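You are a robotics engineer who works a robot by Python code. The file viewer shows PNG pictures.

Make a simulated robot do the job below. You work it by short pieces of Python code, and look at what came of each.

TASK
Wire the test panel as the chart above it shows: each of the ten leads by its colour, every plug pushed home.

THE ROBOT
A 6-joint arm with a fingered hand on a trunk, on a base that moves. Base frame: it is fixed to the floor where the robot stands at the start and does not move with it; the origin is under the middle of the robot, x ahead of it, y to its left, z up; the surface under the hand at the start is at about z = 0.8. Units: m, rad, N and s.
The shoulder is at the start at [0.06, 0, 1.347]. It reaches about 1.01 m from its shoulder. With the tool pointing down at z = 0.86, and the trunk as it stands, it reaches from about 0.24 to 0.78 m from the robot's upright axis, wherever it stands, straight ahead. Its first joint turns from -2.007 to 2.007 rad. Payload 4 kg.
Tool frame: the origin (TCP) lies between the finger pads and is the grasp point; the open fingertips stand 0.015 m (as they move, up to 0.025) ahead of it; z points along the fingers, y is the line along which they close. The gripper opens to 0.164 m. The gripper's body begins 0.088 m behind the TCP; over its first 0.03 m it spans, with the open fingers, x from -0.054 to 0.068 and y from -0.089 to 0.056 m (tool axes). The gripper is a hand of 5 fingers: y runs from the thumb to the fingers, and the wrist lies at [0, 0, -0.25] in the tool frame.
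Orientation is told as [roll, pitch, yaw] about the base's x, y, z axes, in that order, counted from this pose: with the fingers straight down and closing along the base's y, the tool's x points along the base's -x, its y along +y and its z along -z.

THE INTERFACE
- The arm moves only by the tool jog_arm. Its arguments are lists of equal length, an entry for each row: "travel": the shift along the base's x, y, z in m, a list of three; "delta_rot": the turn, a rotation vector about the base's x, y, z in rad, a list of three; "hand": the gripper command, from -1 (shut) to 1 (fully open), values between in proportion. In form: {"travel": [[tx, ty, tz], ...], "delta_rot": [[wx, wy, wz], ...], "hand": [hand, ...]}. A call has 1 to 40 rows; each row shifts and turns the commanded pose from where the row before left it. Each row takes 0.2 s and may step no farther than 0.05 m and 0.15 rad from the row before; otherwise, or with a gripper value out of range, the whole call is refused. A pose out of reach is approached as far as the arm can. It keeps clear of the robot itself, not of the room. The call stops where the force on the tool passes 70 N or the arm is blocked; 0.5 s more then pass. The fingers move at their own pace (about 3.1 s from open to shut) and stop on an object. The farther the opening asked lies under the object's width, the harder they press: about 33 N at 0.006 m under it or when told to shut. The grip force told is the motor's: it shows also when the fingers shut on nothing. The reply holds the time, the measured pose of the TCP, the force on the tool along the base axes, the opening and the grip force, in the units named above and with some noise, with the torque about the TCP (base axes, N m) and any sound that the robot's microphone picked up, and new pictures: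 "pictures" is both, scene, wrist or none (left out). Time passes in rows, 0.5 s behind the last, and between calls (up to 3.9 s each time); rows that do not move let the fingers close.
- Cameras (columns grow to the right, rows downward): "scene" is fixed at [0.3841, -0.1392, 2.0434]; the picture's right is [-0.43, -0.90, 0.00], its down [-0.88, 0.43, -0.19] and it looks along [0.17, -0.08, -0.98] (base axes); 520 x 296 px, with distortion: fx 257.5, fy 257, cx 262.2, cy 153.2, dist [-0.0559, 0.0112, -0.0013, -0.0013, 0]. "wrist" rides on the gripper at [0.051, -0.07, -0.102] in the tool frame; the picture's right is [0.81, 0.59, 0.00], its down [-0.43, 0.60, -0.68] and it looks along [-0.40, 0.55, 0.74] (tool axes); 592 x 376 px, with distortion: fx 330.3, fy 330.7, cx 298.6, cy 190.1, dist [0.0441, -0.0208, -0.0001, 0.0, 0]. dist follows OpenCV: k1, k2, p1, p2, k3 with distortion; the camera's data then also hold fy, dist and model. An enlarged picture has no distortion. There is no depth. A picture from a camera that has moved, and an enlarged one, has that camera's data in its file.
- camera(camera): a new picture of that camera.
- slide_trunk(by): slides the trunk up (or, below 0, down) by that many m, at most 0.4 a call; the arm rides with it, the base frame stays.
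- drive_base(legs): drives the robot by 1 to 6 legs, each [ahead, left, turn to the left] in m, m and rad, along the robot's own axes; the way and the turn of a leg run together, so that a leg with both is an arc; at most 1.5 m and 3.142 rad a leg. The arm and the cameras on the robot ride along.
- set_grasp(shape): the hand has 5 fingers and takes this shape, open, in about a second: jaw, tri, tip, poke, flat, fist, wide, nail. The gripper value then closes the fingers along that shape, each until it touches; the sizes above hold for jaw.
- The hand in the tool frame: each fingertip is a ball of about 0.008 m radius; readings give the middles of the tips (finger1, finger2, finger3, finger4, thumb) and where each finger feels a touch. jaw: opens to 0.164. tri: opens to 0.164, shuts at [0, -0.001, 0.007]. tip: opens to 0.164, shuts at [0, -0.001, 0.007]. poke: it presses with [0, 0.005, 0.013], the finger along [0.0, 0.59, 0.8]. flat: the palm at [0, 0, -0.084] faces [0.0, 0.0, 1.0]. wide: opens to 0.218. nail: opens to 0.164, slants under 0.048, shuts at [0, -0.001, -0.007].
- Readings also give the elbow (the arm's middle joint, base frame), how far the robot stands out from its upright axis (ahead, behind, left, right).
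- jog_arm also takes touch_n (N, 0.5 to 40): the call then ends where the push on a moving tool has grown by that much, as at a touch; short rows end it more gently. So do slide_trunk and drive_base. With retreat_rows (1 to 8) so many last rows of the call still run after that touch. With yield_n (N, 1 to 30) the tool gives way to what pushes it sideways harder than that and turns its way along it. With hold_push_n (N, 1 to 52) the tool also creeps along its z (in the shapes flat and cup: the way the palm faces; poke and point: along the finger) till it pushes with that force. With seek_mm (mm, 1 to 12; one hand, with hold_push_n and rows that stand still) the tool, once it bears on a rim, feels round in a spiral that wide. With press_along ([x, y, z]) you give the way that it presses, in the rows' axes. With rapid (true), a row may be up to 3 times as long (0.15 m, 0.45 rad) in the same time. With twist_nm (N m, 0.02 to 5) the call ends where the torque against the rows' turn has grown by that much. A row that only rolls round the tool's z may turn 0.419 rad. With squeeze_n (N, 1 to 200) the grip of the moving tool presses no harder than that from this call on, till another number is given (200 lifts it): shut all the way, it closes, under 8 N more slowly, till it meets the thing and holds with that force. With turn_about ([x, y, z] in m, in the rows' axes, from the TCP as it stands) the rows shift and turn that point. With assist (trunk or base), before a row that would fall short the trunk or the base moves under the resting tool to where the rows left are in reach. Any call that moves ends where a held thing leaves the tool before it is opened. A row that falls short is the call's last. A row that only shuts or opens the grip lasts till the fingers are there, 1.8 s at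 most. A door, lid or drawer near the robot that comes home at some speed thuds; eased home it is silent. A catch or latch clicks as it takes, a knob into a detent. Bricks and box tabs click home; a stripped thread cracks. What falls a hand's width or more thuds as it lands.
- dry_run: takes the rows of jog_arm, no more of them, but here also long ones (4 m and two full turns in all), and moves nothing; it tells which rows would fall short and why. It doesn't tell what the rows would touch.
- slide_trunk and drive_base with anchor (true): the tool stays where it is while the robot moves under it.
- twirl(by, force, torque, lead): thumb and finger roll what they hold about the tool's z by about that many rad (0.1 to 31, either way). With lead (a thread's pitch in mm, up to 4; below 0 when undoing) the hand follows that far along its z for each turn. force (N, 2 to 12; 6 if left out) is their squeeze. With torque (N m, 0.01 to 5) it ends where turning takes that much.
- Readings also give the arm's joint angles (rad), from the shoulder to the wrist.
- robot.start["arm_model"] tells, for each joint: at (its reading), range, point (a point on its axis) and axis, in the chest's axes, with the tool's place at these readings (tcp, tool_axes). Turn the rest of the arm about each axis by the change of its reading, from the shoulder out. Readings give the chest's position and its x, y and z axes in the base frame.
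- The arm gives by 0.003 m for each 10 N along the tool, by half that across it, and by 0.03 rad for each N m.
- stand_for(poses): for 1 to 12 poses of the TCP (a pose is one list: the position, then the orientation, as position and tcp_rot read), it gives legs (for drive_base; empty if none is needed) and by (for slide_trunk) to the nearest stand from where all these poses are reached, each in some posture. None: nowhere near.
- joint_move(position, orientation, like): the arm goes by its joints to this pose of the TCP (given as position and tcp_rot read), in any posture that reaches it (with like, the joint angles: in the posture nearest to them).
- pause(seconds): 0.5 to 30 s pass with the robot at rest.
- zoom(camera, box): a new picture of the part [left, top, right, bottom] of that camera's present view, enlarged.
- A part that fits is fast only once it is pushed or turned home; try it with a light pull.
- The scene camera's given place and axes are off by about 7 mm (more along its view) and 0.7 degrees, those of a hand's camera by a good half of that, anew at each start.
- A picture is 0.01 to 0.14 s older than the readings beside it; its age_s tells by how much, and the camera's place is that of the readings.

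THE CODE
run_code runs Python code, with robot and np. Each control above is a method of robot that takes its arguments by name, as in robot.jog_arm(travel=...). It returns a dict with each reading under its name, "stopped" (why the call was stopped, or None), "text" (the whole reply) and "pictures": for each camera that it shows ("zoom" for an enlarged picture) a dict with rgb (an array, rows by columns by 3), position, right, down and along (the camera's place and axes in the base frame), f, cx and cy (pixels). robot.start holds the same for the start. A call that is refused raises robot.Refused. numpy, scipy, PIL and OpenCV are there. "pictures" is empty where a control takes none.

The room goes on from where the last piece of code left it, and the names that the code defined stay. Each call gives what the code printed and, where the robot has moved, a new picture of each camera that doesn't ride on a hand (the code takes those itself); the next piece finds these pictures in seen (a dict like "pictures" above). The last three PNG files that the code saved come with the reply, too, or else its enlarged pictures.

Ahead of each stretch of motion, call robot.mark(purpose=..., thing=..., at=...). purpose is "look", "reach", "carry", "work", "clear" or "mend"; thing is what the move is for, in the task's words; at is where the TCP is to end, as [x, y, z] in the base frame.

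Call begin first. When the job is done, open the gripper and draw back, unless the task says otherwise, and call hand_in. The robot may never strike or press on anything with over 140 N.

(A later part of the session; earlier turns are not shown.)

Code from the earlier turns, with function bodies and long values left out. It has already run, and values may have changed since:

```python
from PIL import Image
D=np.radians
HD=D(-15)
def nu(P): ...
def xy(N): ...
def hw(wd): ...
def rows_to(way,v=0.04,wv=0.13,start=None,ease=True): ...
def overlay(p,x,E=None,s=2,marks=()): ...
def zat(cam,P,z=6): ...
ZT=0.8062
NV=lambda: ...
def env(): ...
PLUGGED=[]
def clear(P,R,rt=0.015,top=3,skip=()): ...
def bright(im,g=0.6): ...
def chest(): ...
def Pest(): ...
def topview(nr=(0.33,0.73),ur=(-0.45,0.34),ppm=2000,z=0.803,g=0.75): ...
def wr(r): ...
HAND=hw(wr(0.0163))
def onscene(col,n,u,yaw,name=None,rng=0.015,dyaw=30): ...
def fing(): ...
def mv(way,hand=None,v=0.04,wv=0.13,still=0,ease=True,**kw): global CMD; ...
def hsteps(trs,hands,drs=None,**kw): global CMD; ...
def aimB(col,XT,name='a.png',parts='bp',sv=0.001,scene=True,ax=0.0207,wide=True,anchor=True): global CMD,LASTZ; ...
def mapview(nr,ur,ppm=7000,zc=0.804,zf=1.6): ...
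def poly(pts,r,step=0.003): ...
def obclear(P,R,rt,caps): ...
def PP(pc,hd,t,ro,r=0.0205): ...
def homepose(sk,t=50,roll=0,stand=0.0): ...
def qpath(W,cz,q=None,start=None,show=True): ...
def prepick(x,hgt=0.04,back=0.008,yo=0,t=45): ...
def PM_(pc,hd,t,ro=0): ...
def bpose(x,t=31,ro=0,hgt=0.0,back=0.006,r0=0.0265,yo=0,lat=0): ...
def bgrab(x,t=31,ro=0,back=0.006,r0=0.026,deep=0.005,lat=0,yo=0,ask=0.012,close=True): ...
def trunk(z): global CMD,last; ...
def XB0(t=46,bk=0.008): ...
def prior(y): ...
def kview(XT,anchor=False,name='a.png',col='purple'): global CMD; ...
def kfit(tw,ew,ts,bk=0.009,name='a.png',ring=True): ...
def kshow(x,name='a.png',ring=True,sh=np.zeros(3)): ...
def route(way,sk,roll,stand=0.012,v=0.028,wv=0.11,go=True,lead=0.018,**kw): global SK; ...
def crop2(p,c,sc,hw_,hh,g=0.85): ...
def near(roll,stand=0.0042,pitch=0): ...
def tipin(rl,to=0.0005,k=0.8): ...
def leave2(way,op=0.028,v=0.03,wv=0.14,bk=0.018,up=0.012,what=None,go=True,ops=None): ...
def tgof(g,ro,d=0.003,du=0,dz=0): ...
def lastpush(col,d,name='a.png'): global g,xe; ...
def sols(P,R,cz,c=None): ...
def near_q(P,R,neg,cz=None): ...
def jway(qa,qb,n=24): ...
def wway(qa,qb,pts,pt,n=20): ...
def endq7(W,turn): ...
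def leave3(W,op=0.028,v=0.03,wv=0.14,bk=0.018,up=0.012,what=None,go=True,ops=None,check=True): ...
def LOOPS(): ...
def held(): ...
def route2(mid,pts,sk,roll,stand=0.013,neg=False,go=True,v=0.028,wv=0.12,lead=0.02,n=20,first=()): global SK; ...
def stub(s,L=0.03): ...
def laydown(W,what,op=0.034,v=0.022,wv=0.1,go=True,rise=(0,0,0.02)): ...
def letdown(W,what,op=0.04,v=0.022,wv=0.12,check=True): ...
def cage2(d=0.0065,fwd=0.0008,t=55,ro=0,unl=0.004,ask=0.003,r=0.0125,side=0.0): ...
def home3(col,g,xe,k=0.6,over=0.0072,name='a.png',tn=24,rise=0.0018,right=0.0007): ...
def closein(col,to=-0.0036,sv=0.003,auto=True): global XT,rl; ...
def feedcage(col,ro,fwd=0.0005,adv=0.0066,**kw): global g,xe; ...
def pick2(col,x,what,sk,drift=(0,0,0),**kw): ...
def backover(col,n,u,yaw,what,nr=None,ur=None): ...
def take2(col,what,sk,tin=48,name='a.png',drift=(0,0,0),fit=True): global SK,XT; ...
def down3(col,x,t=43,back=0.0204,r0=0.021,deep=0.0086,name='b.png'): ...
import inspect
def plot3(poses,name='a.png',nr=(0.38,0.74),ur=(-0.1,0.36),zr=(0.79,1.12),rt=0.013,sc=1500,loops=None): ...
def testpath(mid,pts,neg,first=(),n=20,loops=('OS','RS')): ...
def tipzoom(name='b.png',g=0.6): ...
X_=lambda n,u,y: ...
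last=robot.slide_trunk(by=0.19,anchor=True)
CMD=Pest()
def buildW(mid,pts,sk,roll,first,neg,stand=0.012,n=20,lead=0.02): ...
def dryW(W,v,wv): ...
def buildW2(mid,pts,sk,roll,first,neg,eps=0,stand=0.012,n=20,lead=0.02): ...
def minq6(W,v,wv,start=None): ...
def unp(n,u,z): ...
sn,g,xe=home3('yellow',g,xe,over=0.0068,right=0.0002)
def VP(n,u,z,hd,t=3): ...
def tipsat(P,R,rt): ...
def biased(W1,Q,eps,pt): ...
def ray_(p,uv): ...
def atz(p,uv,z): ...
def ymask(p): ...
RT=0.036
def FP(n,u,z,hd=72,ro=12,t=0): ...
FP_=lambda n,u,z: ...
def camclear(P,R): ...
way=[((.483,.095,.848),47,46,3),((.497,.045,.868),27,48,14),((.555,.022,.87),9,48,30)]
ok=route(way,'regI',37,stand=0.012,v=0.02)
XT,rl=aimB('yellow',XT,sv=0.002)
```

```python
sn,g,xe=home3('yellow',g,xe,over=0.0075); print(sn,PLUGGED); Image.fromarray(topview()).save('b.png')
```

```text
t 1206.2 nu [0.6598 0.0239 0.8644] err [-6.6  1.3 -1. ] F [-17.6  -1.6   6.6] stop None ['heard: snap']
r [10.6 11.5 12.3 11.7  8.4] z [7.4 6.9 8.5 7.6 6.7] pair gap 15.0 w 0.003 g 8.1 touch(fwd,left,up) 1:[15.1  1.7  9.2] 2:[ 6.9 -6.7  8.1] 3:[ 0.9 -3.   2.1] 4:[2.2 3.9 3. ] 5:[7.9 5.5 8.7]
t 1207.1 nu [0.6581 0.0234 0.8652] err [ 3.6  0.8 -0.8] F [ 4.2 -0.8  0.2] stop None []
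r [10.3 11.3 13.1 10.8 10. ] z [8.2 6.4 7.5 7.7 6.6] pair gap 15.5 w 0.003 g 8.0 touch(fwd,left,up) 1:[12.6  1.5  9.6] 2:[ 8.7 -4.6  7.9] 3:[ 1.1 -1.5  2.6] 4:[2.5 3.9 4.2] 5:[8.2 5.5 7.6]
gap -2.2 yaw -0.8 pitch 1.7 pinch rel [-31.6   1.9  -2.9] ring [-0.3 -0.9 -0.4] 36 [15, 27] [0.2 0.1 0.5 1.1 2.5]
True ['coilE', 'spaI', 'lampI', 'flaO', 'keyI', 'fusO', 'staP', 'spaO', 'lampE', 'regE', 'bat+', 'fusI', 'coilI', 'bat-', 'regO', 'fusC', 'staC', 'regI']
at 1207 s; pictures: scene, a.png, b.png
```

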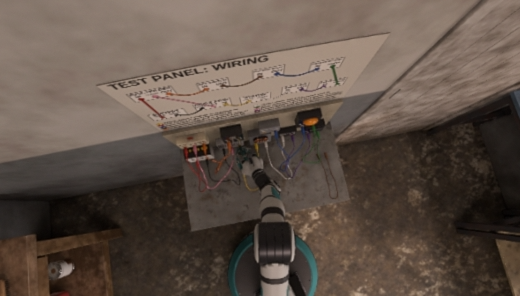

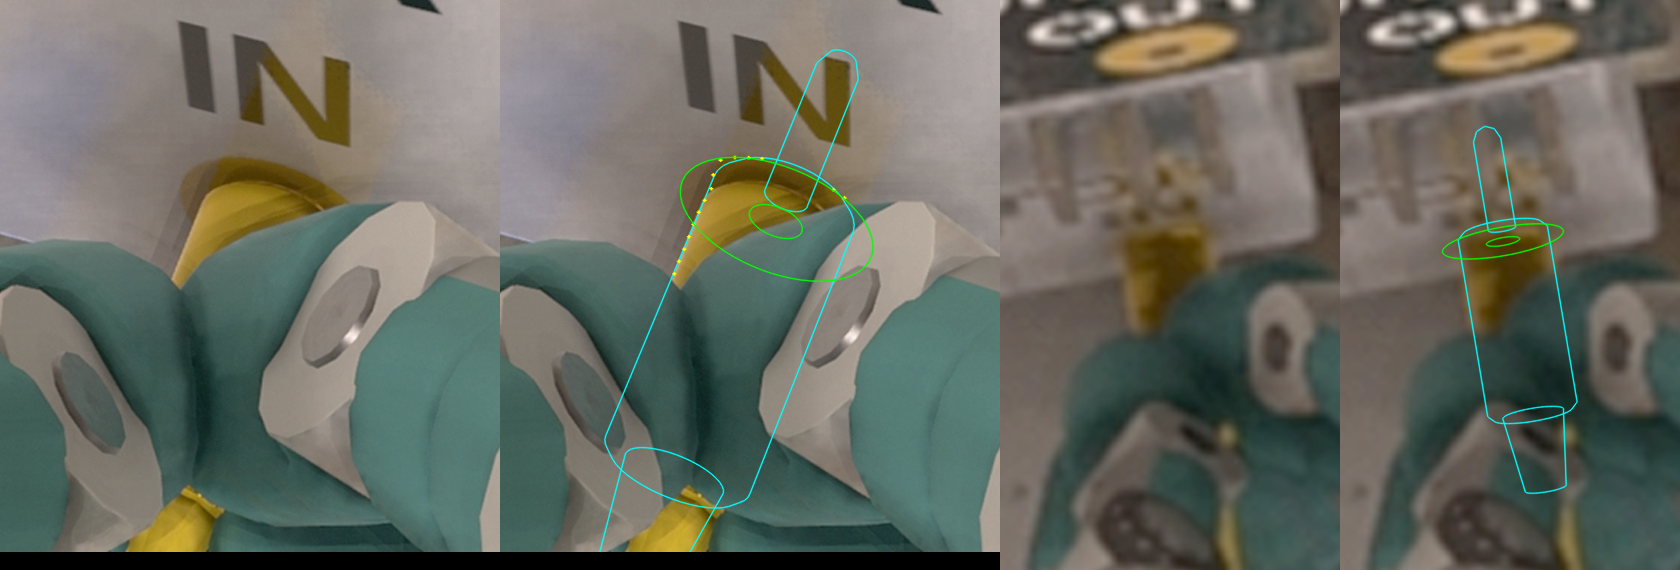

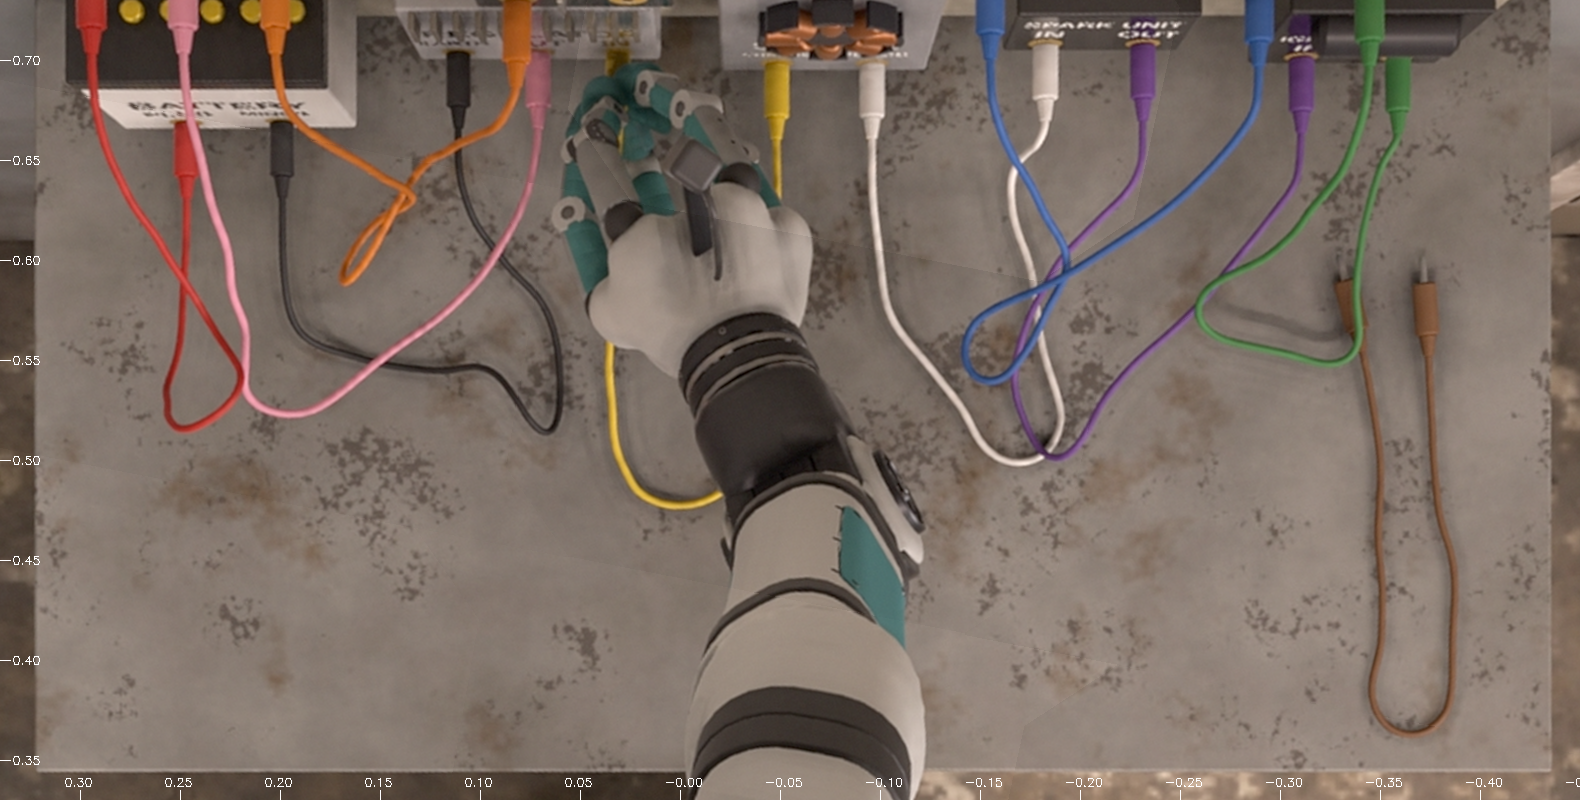

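```python
xb2,i2=onscene('brown',.578,-.372,0,rng=0.004,dyaw=10); xb1,i1=onscene('brown',.577,-.334,10,rng=0.004,dyaw=12)
zs=zat('scene',xy([.53,-.32,.81]),6); Image.fromarray(np.hstack([i1,i2])).save('a.png')
Image.fromarray(topview(nr=(0.33,0.70),ur=(-0.45,-0.12),ppm=3000)).save('b.png')
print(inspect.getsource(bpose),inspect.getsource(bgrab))
for ro in (0,10,20,30,40,50):
    print(ro,clear(*homepose('keyO',45,ro,0.004),0.0125,2),clear(*homepose('keyO',55,ro),0.0175,2),clear(*homepose('keyO',36,ro,0.008),0.0125,1))
```

```text
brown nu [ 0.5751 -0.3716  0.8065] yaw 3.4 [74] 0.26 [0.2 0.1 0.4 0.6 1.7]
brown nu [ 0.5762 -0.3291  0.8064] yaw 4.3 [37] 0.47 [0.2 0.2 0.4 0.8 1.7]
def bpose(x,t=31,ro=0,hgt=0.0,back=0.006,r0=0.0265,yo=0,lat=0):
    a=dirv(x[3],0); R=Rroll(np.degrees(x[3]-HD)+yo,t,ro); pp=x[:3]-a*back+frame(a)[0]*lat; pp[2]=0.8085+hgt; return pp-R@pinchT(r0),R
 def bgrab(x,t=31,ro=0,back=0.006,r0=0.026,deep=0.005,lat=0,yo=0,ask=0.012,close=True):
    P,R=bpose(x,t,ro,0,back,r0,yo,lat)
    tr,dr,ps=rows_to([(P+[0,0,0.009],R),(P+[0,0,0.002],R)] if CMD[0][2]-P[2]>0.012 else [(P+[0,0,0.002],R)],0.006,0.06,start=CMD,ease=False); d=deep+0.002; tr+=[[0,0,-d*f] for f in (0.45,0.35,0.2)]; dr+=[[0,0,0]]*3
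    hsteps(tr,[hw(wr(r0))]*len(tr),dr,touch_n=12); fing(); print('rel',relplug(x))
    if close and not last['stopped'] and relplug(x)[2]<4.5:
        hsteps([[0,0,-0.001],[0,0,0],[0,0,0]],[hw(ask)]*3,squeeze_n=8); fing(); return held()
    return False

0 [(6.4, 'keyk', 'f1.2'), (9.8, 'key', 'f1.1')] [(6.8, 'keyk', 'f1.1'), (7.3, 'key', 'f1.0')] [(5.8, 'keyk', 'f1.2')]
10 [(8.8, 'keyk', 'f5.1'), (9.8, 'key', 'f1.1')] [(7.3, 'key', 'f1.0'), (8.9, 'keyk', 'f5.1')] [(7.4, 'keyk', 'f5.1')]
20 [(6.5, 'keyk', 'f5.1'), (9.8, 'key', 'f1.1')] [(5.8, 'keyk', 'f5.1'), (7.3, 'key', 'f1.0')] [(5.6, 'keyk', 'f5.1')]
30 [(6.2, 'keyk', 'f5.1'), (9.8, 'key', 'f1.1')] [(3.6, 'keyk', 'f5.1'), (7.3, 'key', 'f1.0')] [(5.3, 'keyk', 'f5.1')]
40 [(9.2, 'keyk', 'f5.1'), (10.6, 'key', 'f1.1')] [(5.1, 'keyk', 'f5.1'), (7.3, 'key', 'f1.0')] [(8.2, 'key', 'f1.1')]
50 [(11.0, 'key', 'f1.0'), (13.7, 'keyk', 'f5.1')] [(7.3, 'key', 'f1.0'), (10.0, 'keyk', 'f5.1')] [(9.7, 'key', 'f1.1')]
at 1207 s; pictures: a.png, b.png
```

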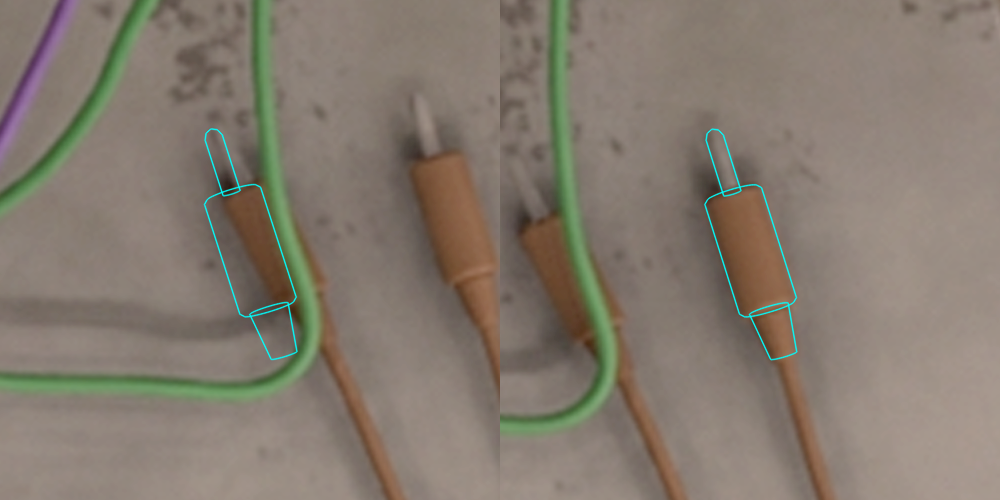

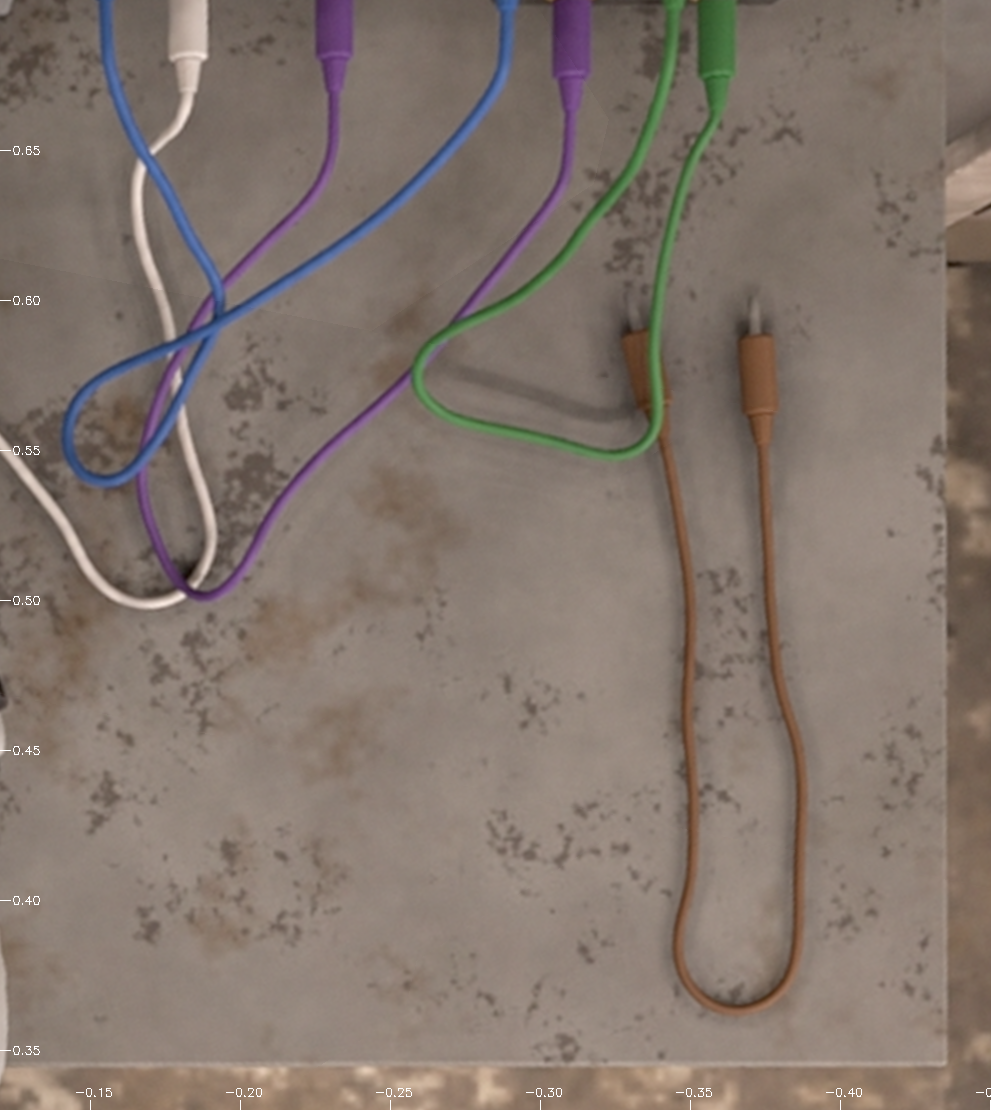

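```python
GS=poly([(.645,-.292,1.0),unp(.65,-.332,.975),unp(.61,-.30,.93),unp(.585,-.263,.89),unp(.565,-.262,.865),unp(.556,-.29,.845),unp(.548,-.325,.835),unp(.565,-.338,.832),unp(.61,-.34,.84),(.655,-.343,.856)],0.002)
FB=lambda n,u,z:FP(n,u,z,12,16,-5)
print(tipsat(*FB(.475,-.363,.808),RT).tolist())
W=[PP((.58,.012,.885),2,52,32),PP((.49,-.04,.895),4,42,22),PP((.445,-.16,.885),8,25,16),FP(.445,-.31,.85,11,16,4),FB(.468,-.357,.83),FB(.475,-.363,.8165)]
leave3(W,op=0.056,what='brown lead',go=False); qpath(W,chest()[2])
ps=rows_to(W,0.015,0.1,start=CMD)[2]; print(min(camclear(P,R)[0] for P,R in ps))
plot3([FB(.475,-.363,.808)],ur=(-0.46,-0.05),rt=RT)
```

```text
[[0.492, -0.325, 0.815], [0.475, -0.363, 0.808], [0.433, -0.36, 0.814], [0.425, -0.32, 0.826], [0.461, -0.298, 0.826]]
clear (7.0, 'table', 'f2.0') [('BS', (43.9, 'f2.0')), ('OS', (38.5, 'f5.2')), ('GS', (19.7, 'f1.1')), ('KS', (54.9, 'f4.1')), ('VS', (73.3, 'f2.0')), ('RS', (141.4, 'f4.2')), ('PS', (41.9, 'f4.0'))]
    [ 0.5   0.86  0.    2.07  2.37  0.86 -0.41] min|q6| 0.86
    [ 0.64  0.67  0.    2.25  2.1   0.68 -0.45] min|q6| 0.68
    [0.85 0.67 0.   2.04 1.12 0.55 0.19] min|q6| 0.54
    [0.95 0.89 0.   1.61 0.31 0.83 0.77] min|q6| 0.56
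    [0.93 1.09 0.   1.26 0.12 1.06 0.91] min|q6| 0.89
    [0.94 1.14 0.   1.2  0.12 1.07 0.91] min|q6| 1.07
(56.7, 'key')
at 1207 s; pictures: a.png
```

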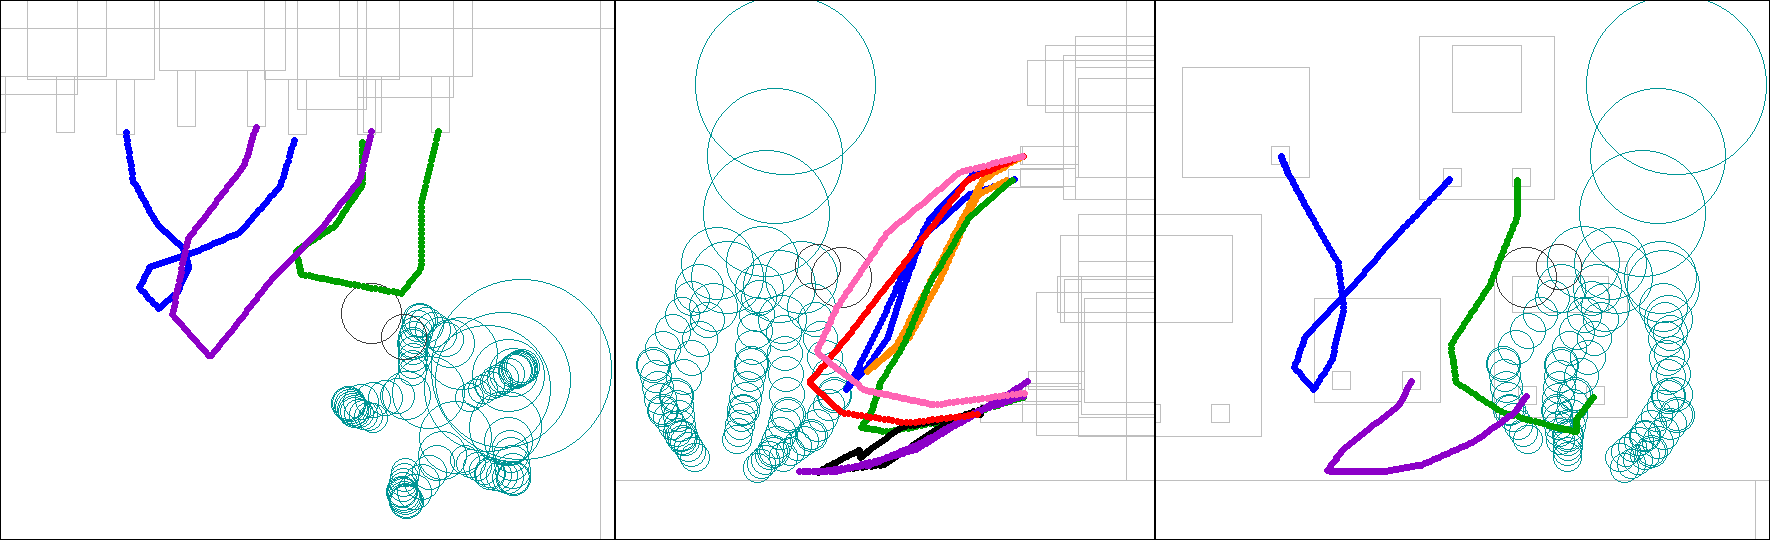

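```python
leave3(W,op=0.056,what='brown lead',ops=[hw(0.03)]*6+[hw(0.04),hw(0.05),hw(wr(RT))],v=0.032)
Pe,Re=Pest(); print(np.round(nu(Pe+np.array(last['fingertips'])@Re.T),4))
Image.fromarray(mapview((0.42,0.54),(-0.41,-0.29),zc=0.803)).save('a.png'); Image.fromarray(topview()).save('b.png')
```

```text
clear (7.0, 'table', 'f2.0') [('BS', (43.9, 'f2.0')), ('OS', (38.5, 'f5.2')), ('GS', (19.7, 'f1.1')), ('KS', (54.9, 'f4.1')), ('VS', (73.3, 'f2.0')), ('RS', (141.4, 'f4.2')), ('PS', (41.9, 'f4.0'))]
t 1211.5 nu [ 0.4597 -0.3355  0.8324] err [ 1.4 -0.5 -0.7] F [-0.2 -0.5  0.6] stop None [] q [0.932, 1.148, 0.0, 1.189, 0.119, 1.086, 0.916]
[[ 0.4944 -0.3259  0.8231]
 [ 0.4763 -0.3641  0.8161]
 [ 0.4343 -0.3603  0.8218]
 [ 0.4263 -0.3208  0.834 ]
 [ 0.4634 -0.2988  0.8343]]
at 1212 s; pictures: scene, a.png, b.png
```

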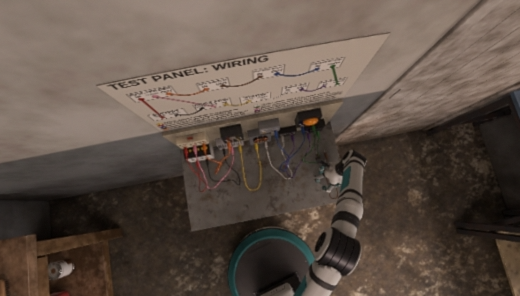

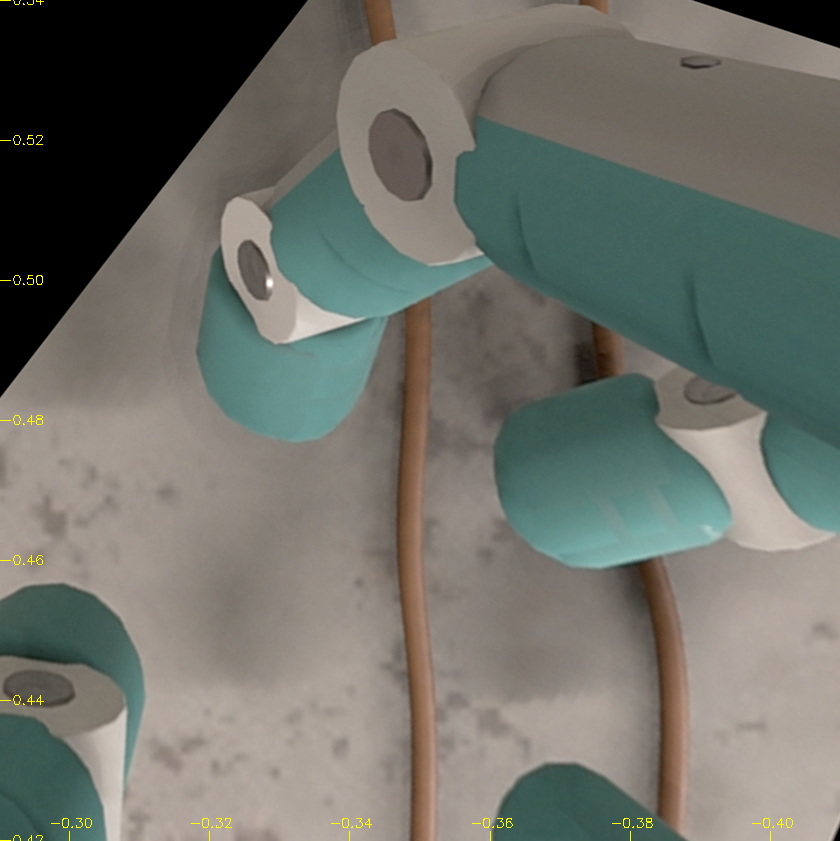

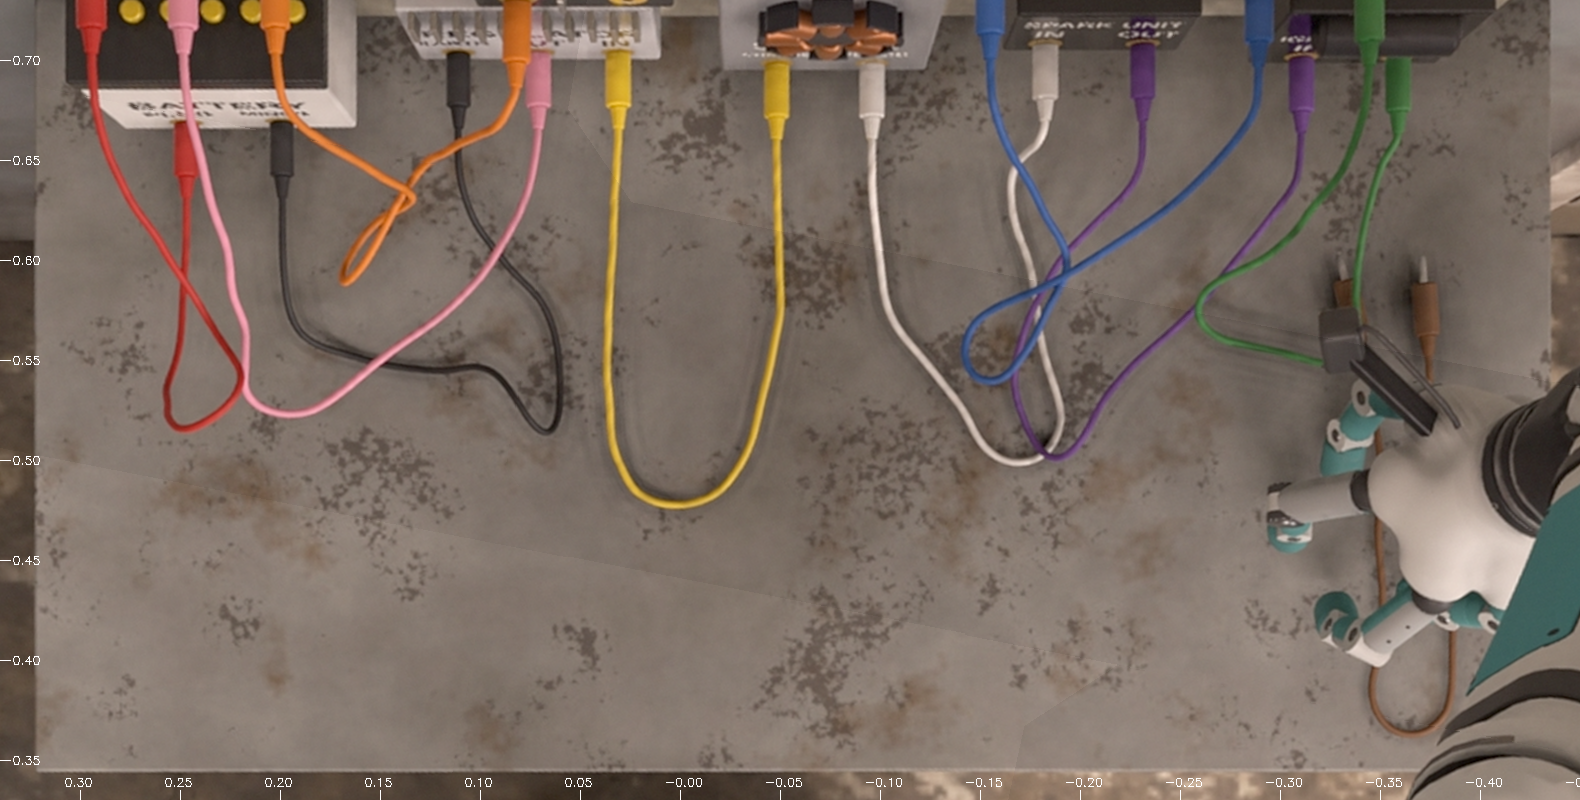

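```python
robot.mark(purpose='work',thing='draw the left brown plug out from under the green loop',at=(CMD[0]+xy([-0.098,0.148,-0.008])).tolist())
hsteps([xy([0,0.0015,-0.002]),xy([0,0.0012,-0.002])]+[[0,0,-0.0015]]*6,[HAND]*8,touch_n=1.8); fing()
P0,R0=CMD; d=lambda n,u:(P0+xy([n-.476,u+.361,-0.0004]),R0)
mv([d(.473,-.335),d(.453,-.295),d(.416,-.255),d(.385,-.222)],v=0.008,touch_n=7); fing()
Pe,Re=Pest(); print(np.round(nu(Pe+np.array(last['fingertips'])@Re.T)[1],4))
p=robot.camera(camera='wrist')['pictures']['wrist']; Image.fromarray(bright(overlay(p,None,None,2),0.8)).save('a.png'); Image.fromarray(topview()).save('b.png')
```

```text
t 1213.3 nu [ 0.4603 -0.3318  0.8251] F [-0.7 -0.7  1.5] stop stopped in row 7: the force on the tool changed by as much a []
r [36.7 36.4 36.2 35.7 36.3] z [6.1 5.8 7.6 7.1 6.9] pair gap 42.1 w 0.0558 g 0.0 touch(fwd,left,up) 2:[ 33.3 -32.9  21.1]
t 1220.7 nu [ 0.3678 -0.1934  0.826 ] err [-1.5 -0.5  1.4] F [ 0.5 -1.9  3.2] stop None []
r [36.7 37.  36.2 35.7 36.3] z [6.1 7.  7.6 7.1 6.9] pair gap 42.1 w 0.0557 g 0.0 touch(fwd,left,up) 2:[ 34.  -33.1  21.5]
[ 0.385  -0.2221  0.8087]
at 1221 s; pictures: scene, a.png, b.png
```

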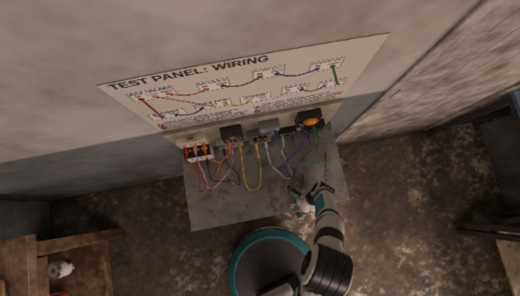

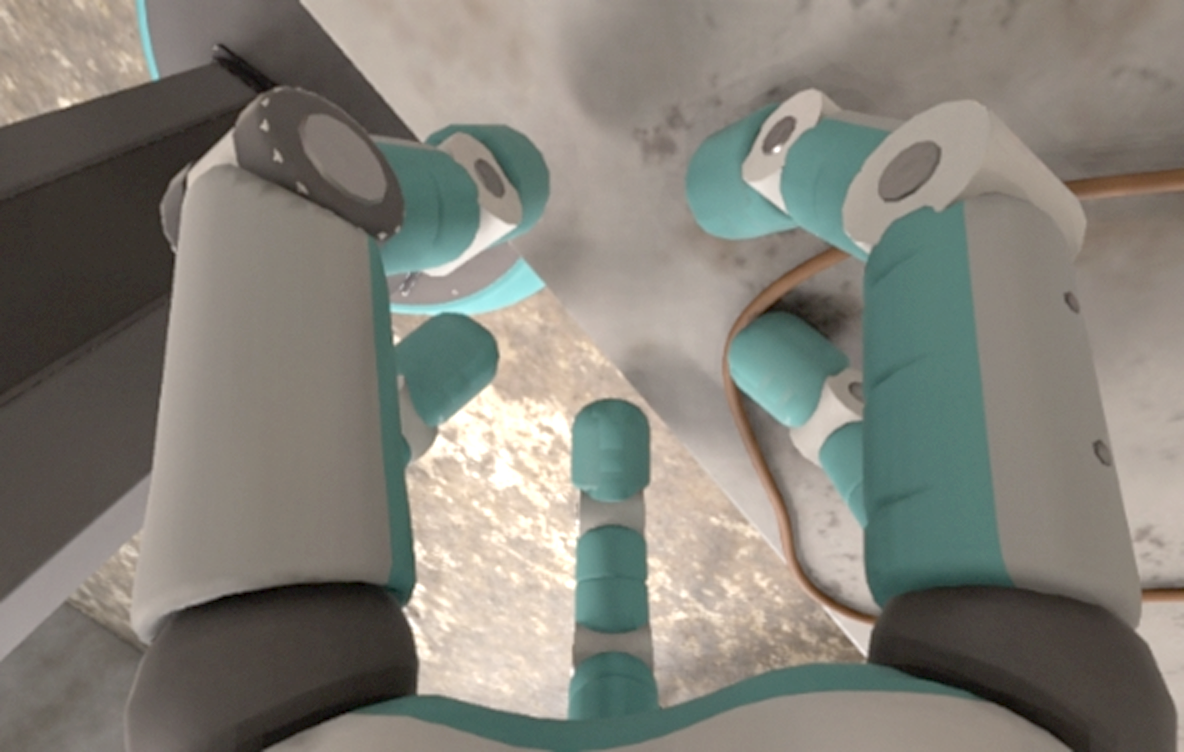

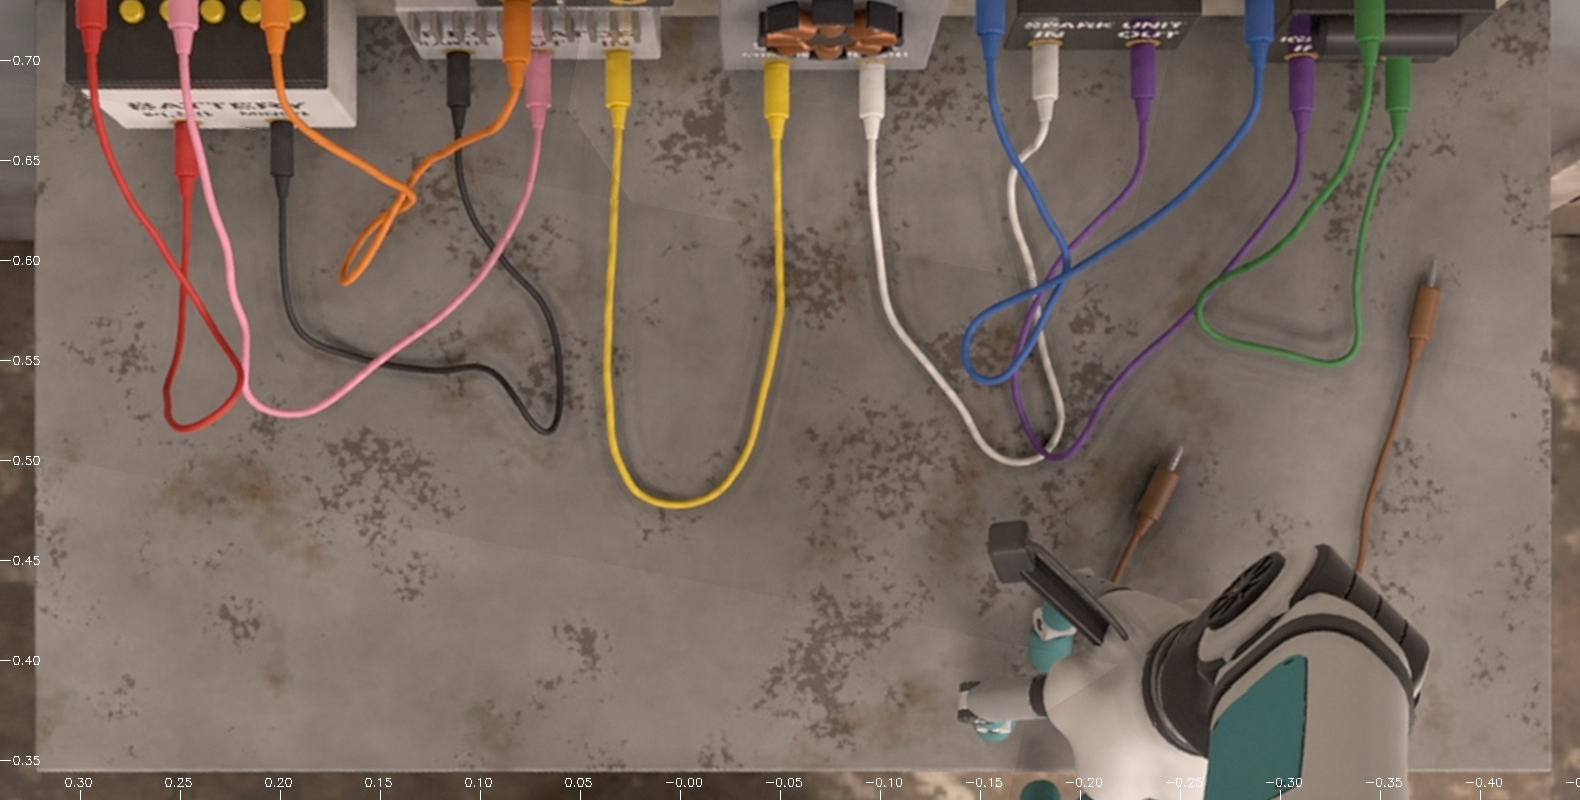

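```python
BS=poly([(.652,-.13,1.016),(.62,-.132,1.0),unp(.60,-.19,.93),unp(.565,-.177,.885),unp(.54,-.157,.862),unp(.555,-.142,.872),unp(.575,-.152,.895),unp(.597,-.2,.93),unp(.65,-.27,.98),(.645,-.25,1.0)],0.002)
def tailx(n,u,hd): return np.r_[xy([n+0.0225*np.cos(D(hd)),u+0.0225*np.sin(D(hd)),ZT]),HD+D(hd),0]
for c in ((.46,-.242,-125),(.446,-.23,-128.5),(.43,-.215,-133),(.43,-.30,-136),(.445,-.315,-132),(.463,-.228,-28),(.473,-.217,-60)):
    P,R=prepick(tailx(*c),0,0,0,43); print(c,[np.round(q[4:],2) for q in sols(P,R,chest()[2])],clear(P,R,0.021,1,skip=('table',)),[(k,obclear(P,R,0.021,S)) for k,S in LOOPS().items() if k in('BS','GS','VS')])
for sk,ros in (('keyO',(0,10,15)),('flaI',(-25,-15,-5))):
    for ro in ros: print(sk,ro,[[np.round(q[4:],2) for q in sols(*homepose(sk,t,ro),chest()[2])] for t in (45,55)],clear(*homepose(sk,55,ro),0.0175,2))
print(last['joint angles'])
```

```text
(0.46, -0.242, -125) [array([-0.81,  1.06, -1.84]), array([ 2.34, -1.06,  1.3 ])] [(39.5, 'plug_flaO', 'wrist')] [('BS', (5.8, 'palm')), ('GS', (34.9, 'f5.2')), ('VS', (9.1, 'f4.2'))]
(0.446, -0.23, -128.5) [array([-0.77,  1.07, -1.8 ]), array([ 2.37, -1.07,  1.34])] [(46.7, 'plug_flaO', 'wrist')] [('BS', (11.0, 'palm')), ('GS', (49.7, 'f5.2')), ('VS', (10.4, 'f4.2'))]
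(0.43, -0.215, -133) [array([-0.71,  1.09, -1.75]), array([ 2.43, -1.09,  1.4 ])] [(54.5, 'plug_flaO', 'wrist')] [('BS', (18.1, 'palm')), ('GS', (68.3, 'f5.2')), ('VS', (12.2, 'f4.2'))]
(0.43, -0.3, -136) [array([-0.75,  1.11, -1.84]), array([ 2.39, -1.11,  1.3 ])] [(55.2, 'plug_flaO', 'wrist')] [('BS', (13.1, 'wrist')), ('GS', (32.3, 'palm')), ('VS', (61.7, 'f3.2'))]
(0.445, -0.315, -132) [array([-0.79,  1.1 , -1.9 ]), array([ 2.35, -1.1 ,  1.25])] [(48.0, 'plug_lampI', 'wrist')] [('BS', (7.0, 'wrist')), ('GS', (23.6, 'palm')), ('VS', (61.5, 'palm'))]
(0.463, -0.228, -28) [array([-3.11,  0.66, -1.26]), array([ 0.03, -0.66,  1.88])] [(156.4, 'plug_spaO', 'f1.1')] [('BS', (46.1, 'f5.2')), ('GS', (55.3, 'f1.1')), ('VS', (22.9, 'f5.0'))]
(0.473, -0.217, -60) [array([-2.15,  0.64, -1.48]), array([ 1.  , -0.64,  1.66])] [(130.3, 'plug_spaI', 'f5.2')] [('BS', (26.3, 'f5.2')), ('GS', (56.1, 'f5.1')), ('VS', (8.6, 'f4.1'))]
keyO 0 [[array([-3.12,  0.16, -1.27]), array([ 0.02, -0.16,  1.87])], [array([-3.13,  0.45, -1.26]), array([ 0.01, -0.45,  1.88])]] [(6.8, 'keyk', 'f1.1'), (7.3, 'key', 'f1.0')]
keyO 10 [[array([ 2.35,  0.24, -0.4 ]), array([-0.79, -0.24,  2.74])], [array([ 2.82,  0.48, -0.86]), array([-0.32, -0.48,  2.28])]] [(7.3, 'key', 'f1.0'), (8.9, 'keyk', 'f5.1')]
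keyO 15 [[array([ 2.17,  0.31, -0.18]), array([-0.98, -0.31,  2.96])], [array([ 2.69,  0.51, -0.68]), array([-0.46, -0.51,  2.46])]] [(7.3, 'key', 'f1.0'), (7.3, 'keyk', 'f5.1')]
flaI -25 [[array([-2.22,  0.34, -2.5 ]), array([ 0.92, -0.34,  0.65])], [array([-2.77,  0.52, -1.99]), array([ 0.37, -0.52,  1.15])]] [(7.3, 'fla', 'f1.0'), (16.6, 'plug_flaO', 'f3.0')]
flaI -15 [[array([-2.54,  0.19, -2.11]), array([ 0.6 , -0.19,  1.03])], [array([-3.05,  0.44, -1.63]), array([ 0.09, -0.44,  1.51])]] [(7.3, 'fla', 'f1.0'), (16.4, 'plug_flaO', 'f3.0')]
flaI -5 [[array([ 2.66,  0.13, -0.96]), array([-0.48, -0.13,  2.18])], [array([ 2.88,  0.41, -1.19]), array([-0.26, -0.41,  1.95])]] [(7.3, 'fla', 'f1.0'), (13.9, 'plug_flaO', 'f2.0')]
[0.826, 0.86, 0.0, 1.85, 0.206, 0.702, 0.918]
at 1221 s; pictures: none, as the robot has not moved
```

```python
import inspect
topview()
```

```text
at 1221 s; pictures: 4272_zoom.png, 4273_zoom.png, 4274_zoom.png
```

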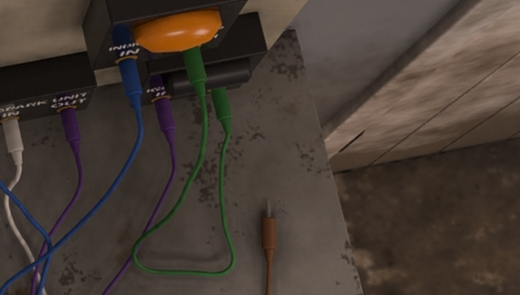

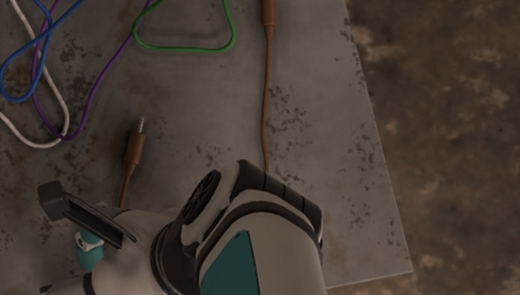

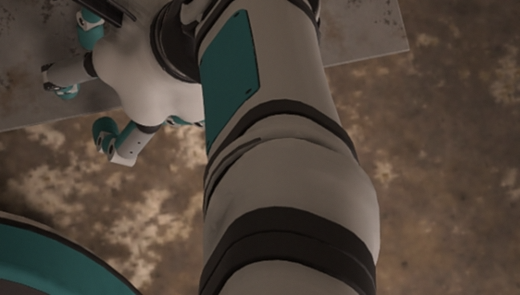

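```python
im=topview(); Image.fromarray(im).save('a.png')
b1,_=onscene('brown',.483,-.238,-28,rng=0.004,dyaw=8)
b2,_=onscene('brown',.573,-.372,-10,rng=0.004,dyaw=8)
print(nu(CMD[0]),last['joint angles'],chest(),HAND)
print(env())
```

```text
brown nu [ 0.4829 -0.2384  0.8066] yaw -26.1 [76] 0.42 [0.1 0.1 0.4 0.4 1.7]
brown nu [ 0.573  -0.3708  0.8065] yaw -12.9 [73] 0.27 [0.2 0.2 0.4 0.5 1.7]
[ 0.3693 -0.1928  0.8247] [0.826, 0.86, 0.0, 1.85, 0.206, 0.702, 0.918] [-0.0691  0.0169  1.2159] -0.3170731707317074
{'bat': (array([0.6607, 0.157 , 0.83  ]), array([0.75 , 0.272, 0.925])), 'reg': (array([0.6908, 0.009 , 0.844 ]), array([0.75 , 0.123, 0.936])), 'sta': (array([ 0.6889, -0.121 ,  0.829 ]), array([ 0.75 , -0.021,  0.977])), 'spa': (array([ 0.693, -0.24 ,  0.852]), array([ 0.75 , -0.156,  0.921])), 'coil': (array([ 0.6888, -0.365 ,  0.842 ]), array([ 0.75 , -0.276,  0.946])), 'fus': (array([0.6889, 0.141 , 1.002 ]), array([0.75 , 0.257, 1.068])), 'key': (array([ 0.6791, -0.003 ,  0.987 ]), array([0.75 , 0.081, 1.083])), 'fla': (array([ 0.6872, -0.153 ,  1.002 ]), array([ 0.75 , -0.068,  1.075])), 'lamp': (array([ 0.6871, -0.316 ,  0.987 ]), array([ 0.75 , -0.226,  1.096])), 'cyl': (array([ 0.6748, -0.352 ,  0.912 ]), array([ 0.75 , -0.288,  0.936])), 'dome': (array([ 0.6671, -0.294 ,  1.045 ]), array([ 0.75 , -0.248,  1.09 ])), 'keyk': (array([0.6551, 0.034 , 1.05  ]), array([0.75 , 0.044, 1.08 ])), 'coils': (array([ 0.6769, -0.102 ,  0.905 ]), array([ 0.75 , -0.042,  0.963])), 'fins': (array([0.6798, 0.012 , 0.905 ]), array([0.75 , 0.12 , 0.934])), 'board': (array([ 0.721, -0.5  ,  0.8  ]), array([0.8, 0.4, 1.6])), 'table': (array([ 0.33, -0.45,  0.7 ]), array([0.8 , 0.33, 0.8 ])), 'plug_coilE': (array([ 0.6518, -0.3499,  0.8503]), array([ 0.6888, -0.3379,  0.8623])),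 'plug_spaI': (array([ 0.656 , -0.1806,  0.8602]), array([ 0.693 , -0.1686,  0.8722])), 'plug_lampI': (array([ 0.6501, -0.254 ,  0.9955]), array([ 0.6871, -0.242 ,  1.0075])), 'plug_flaO': (array([ 0.6502, -0.1396,  1.0103]), array([ 0.6872, -0.1276,  1.0223])), 'plug_keyI': (array([0.6421, 0.057 , 0.9953]), array([0.6791, 0.069 , 1.0073])), 'plug_fusO': (array([0.6519, 0.1561, 1.0101]), array([0.6889, 0.1681, 1.0221])), 'plug_staP': (array([ 0.6519, -0.0997,  0.8382]), array([ 0.6889, -0.0877,  0.8502])), 'plug_spaO': (array([ 0.656 , -0.2269,  0.8602]), array([ 0.693 , -0.2149,  0.8722])), 'plug_lampE': (array([ 0.6501, -0.3   ,  0.9955]), array([ 0.6871, -0.288 ,  1.0075])), 'plug_regE': (array([0.6538, 0.0985, 0.8523]), array([0.6908, 0.1105, 0.8643])), 'plug_bat+': (array([0.6237, 0.2318, 0.8383]), array([0.6607, 0.2438, 0.8503])), 'plug_fusI': (array([0.6519, 0.2321, 1.0101]), array([0.6889, 0.2441, 1.0221])), 'plug_coilI': (array([ 0.6518, -0.304 ,  0.8503]), array([ 0.6888, -0.292 ,  0.8623])), 'plug_bat-': (array([0.6237, 0.1855, 0.8383]), array([0.6607, 0.1975, 0.8503])), 'plug_regO': (array([0.6538, 0.0603, 0.8523]), array([0.6908, 0.0723, 0.8643])), 'plug_fusC': (array([0.6519, 0.194 , 1.0101]), array([0.6889, 0.206 , 1.0221])), 'plug_staC': (array([ 0.6519, -0.0538,  0.8382]), array([ 0.6889, -0.0418,  0.8502])), 'plug_regI': (array([0.6538, 0.0223, 0.8523]), array([0.6908, 0.0343, 0.8643]))}
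at 1221 s; pictures: a.png
```

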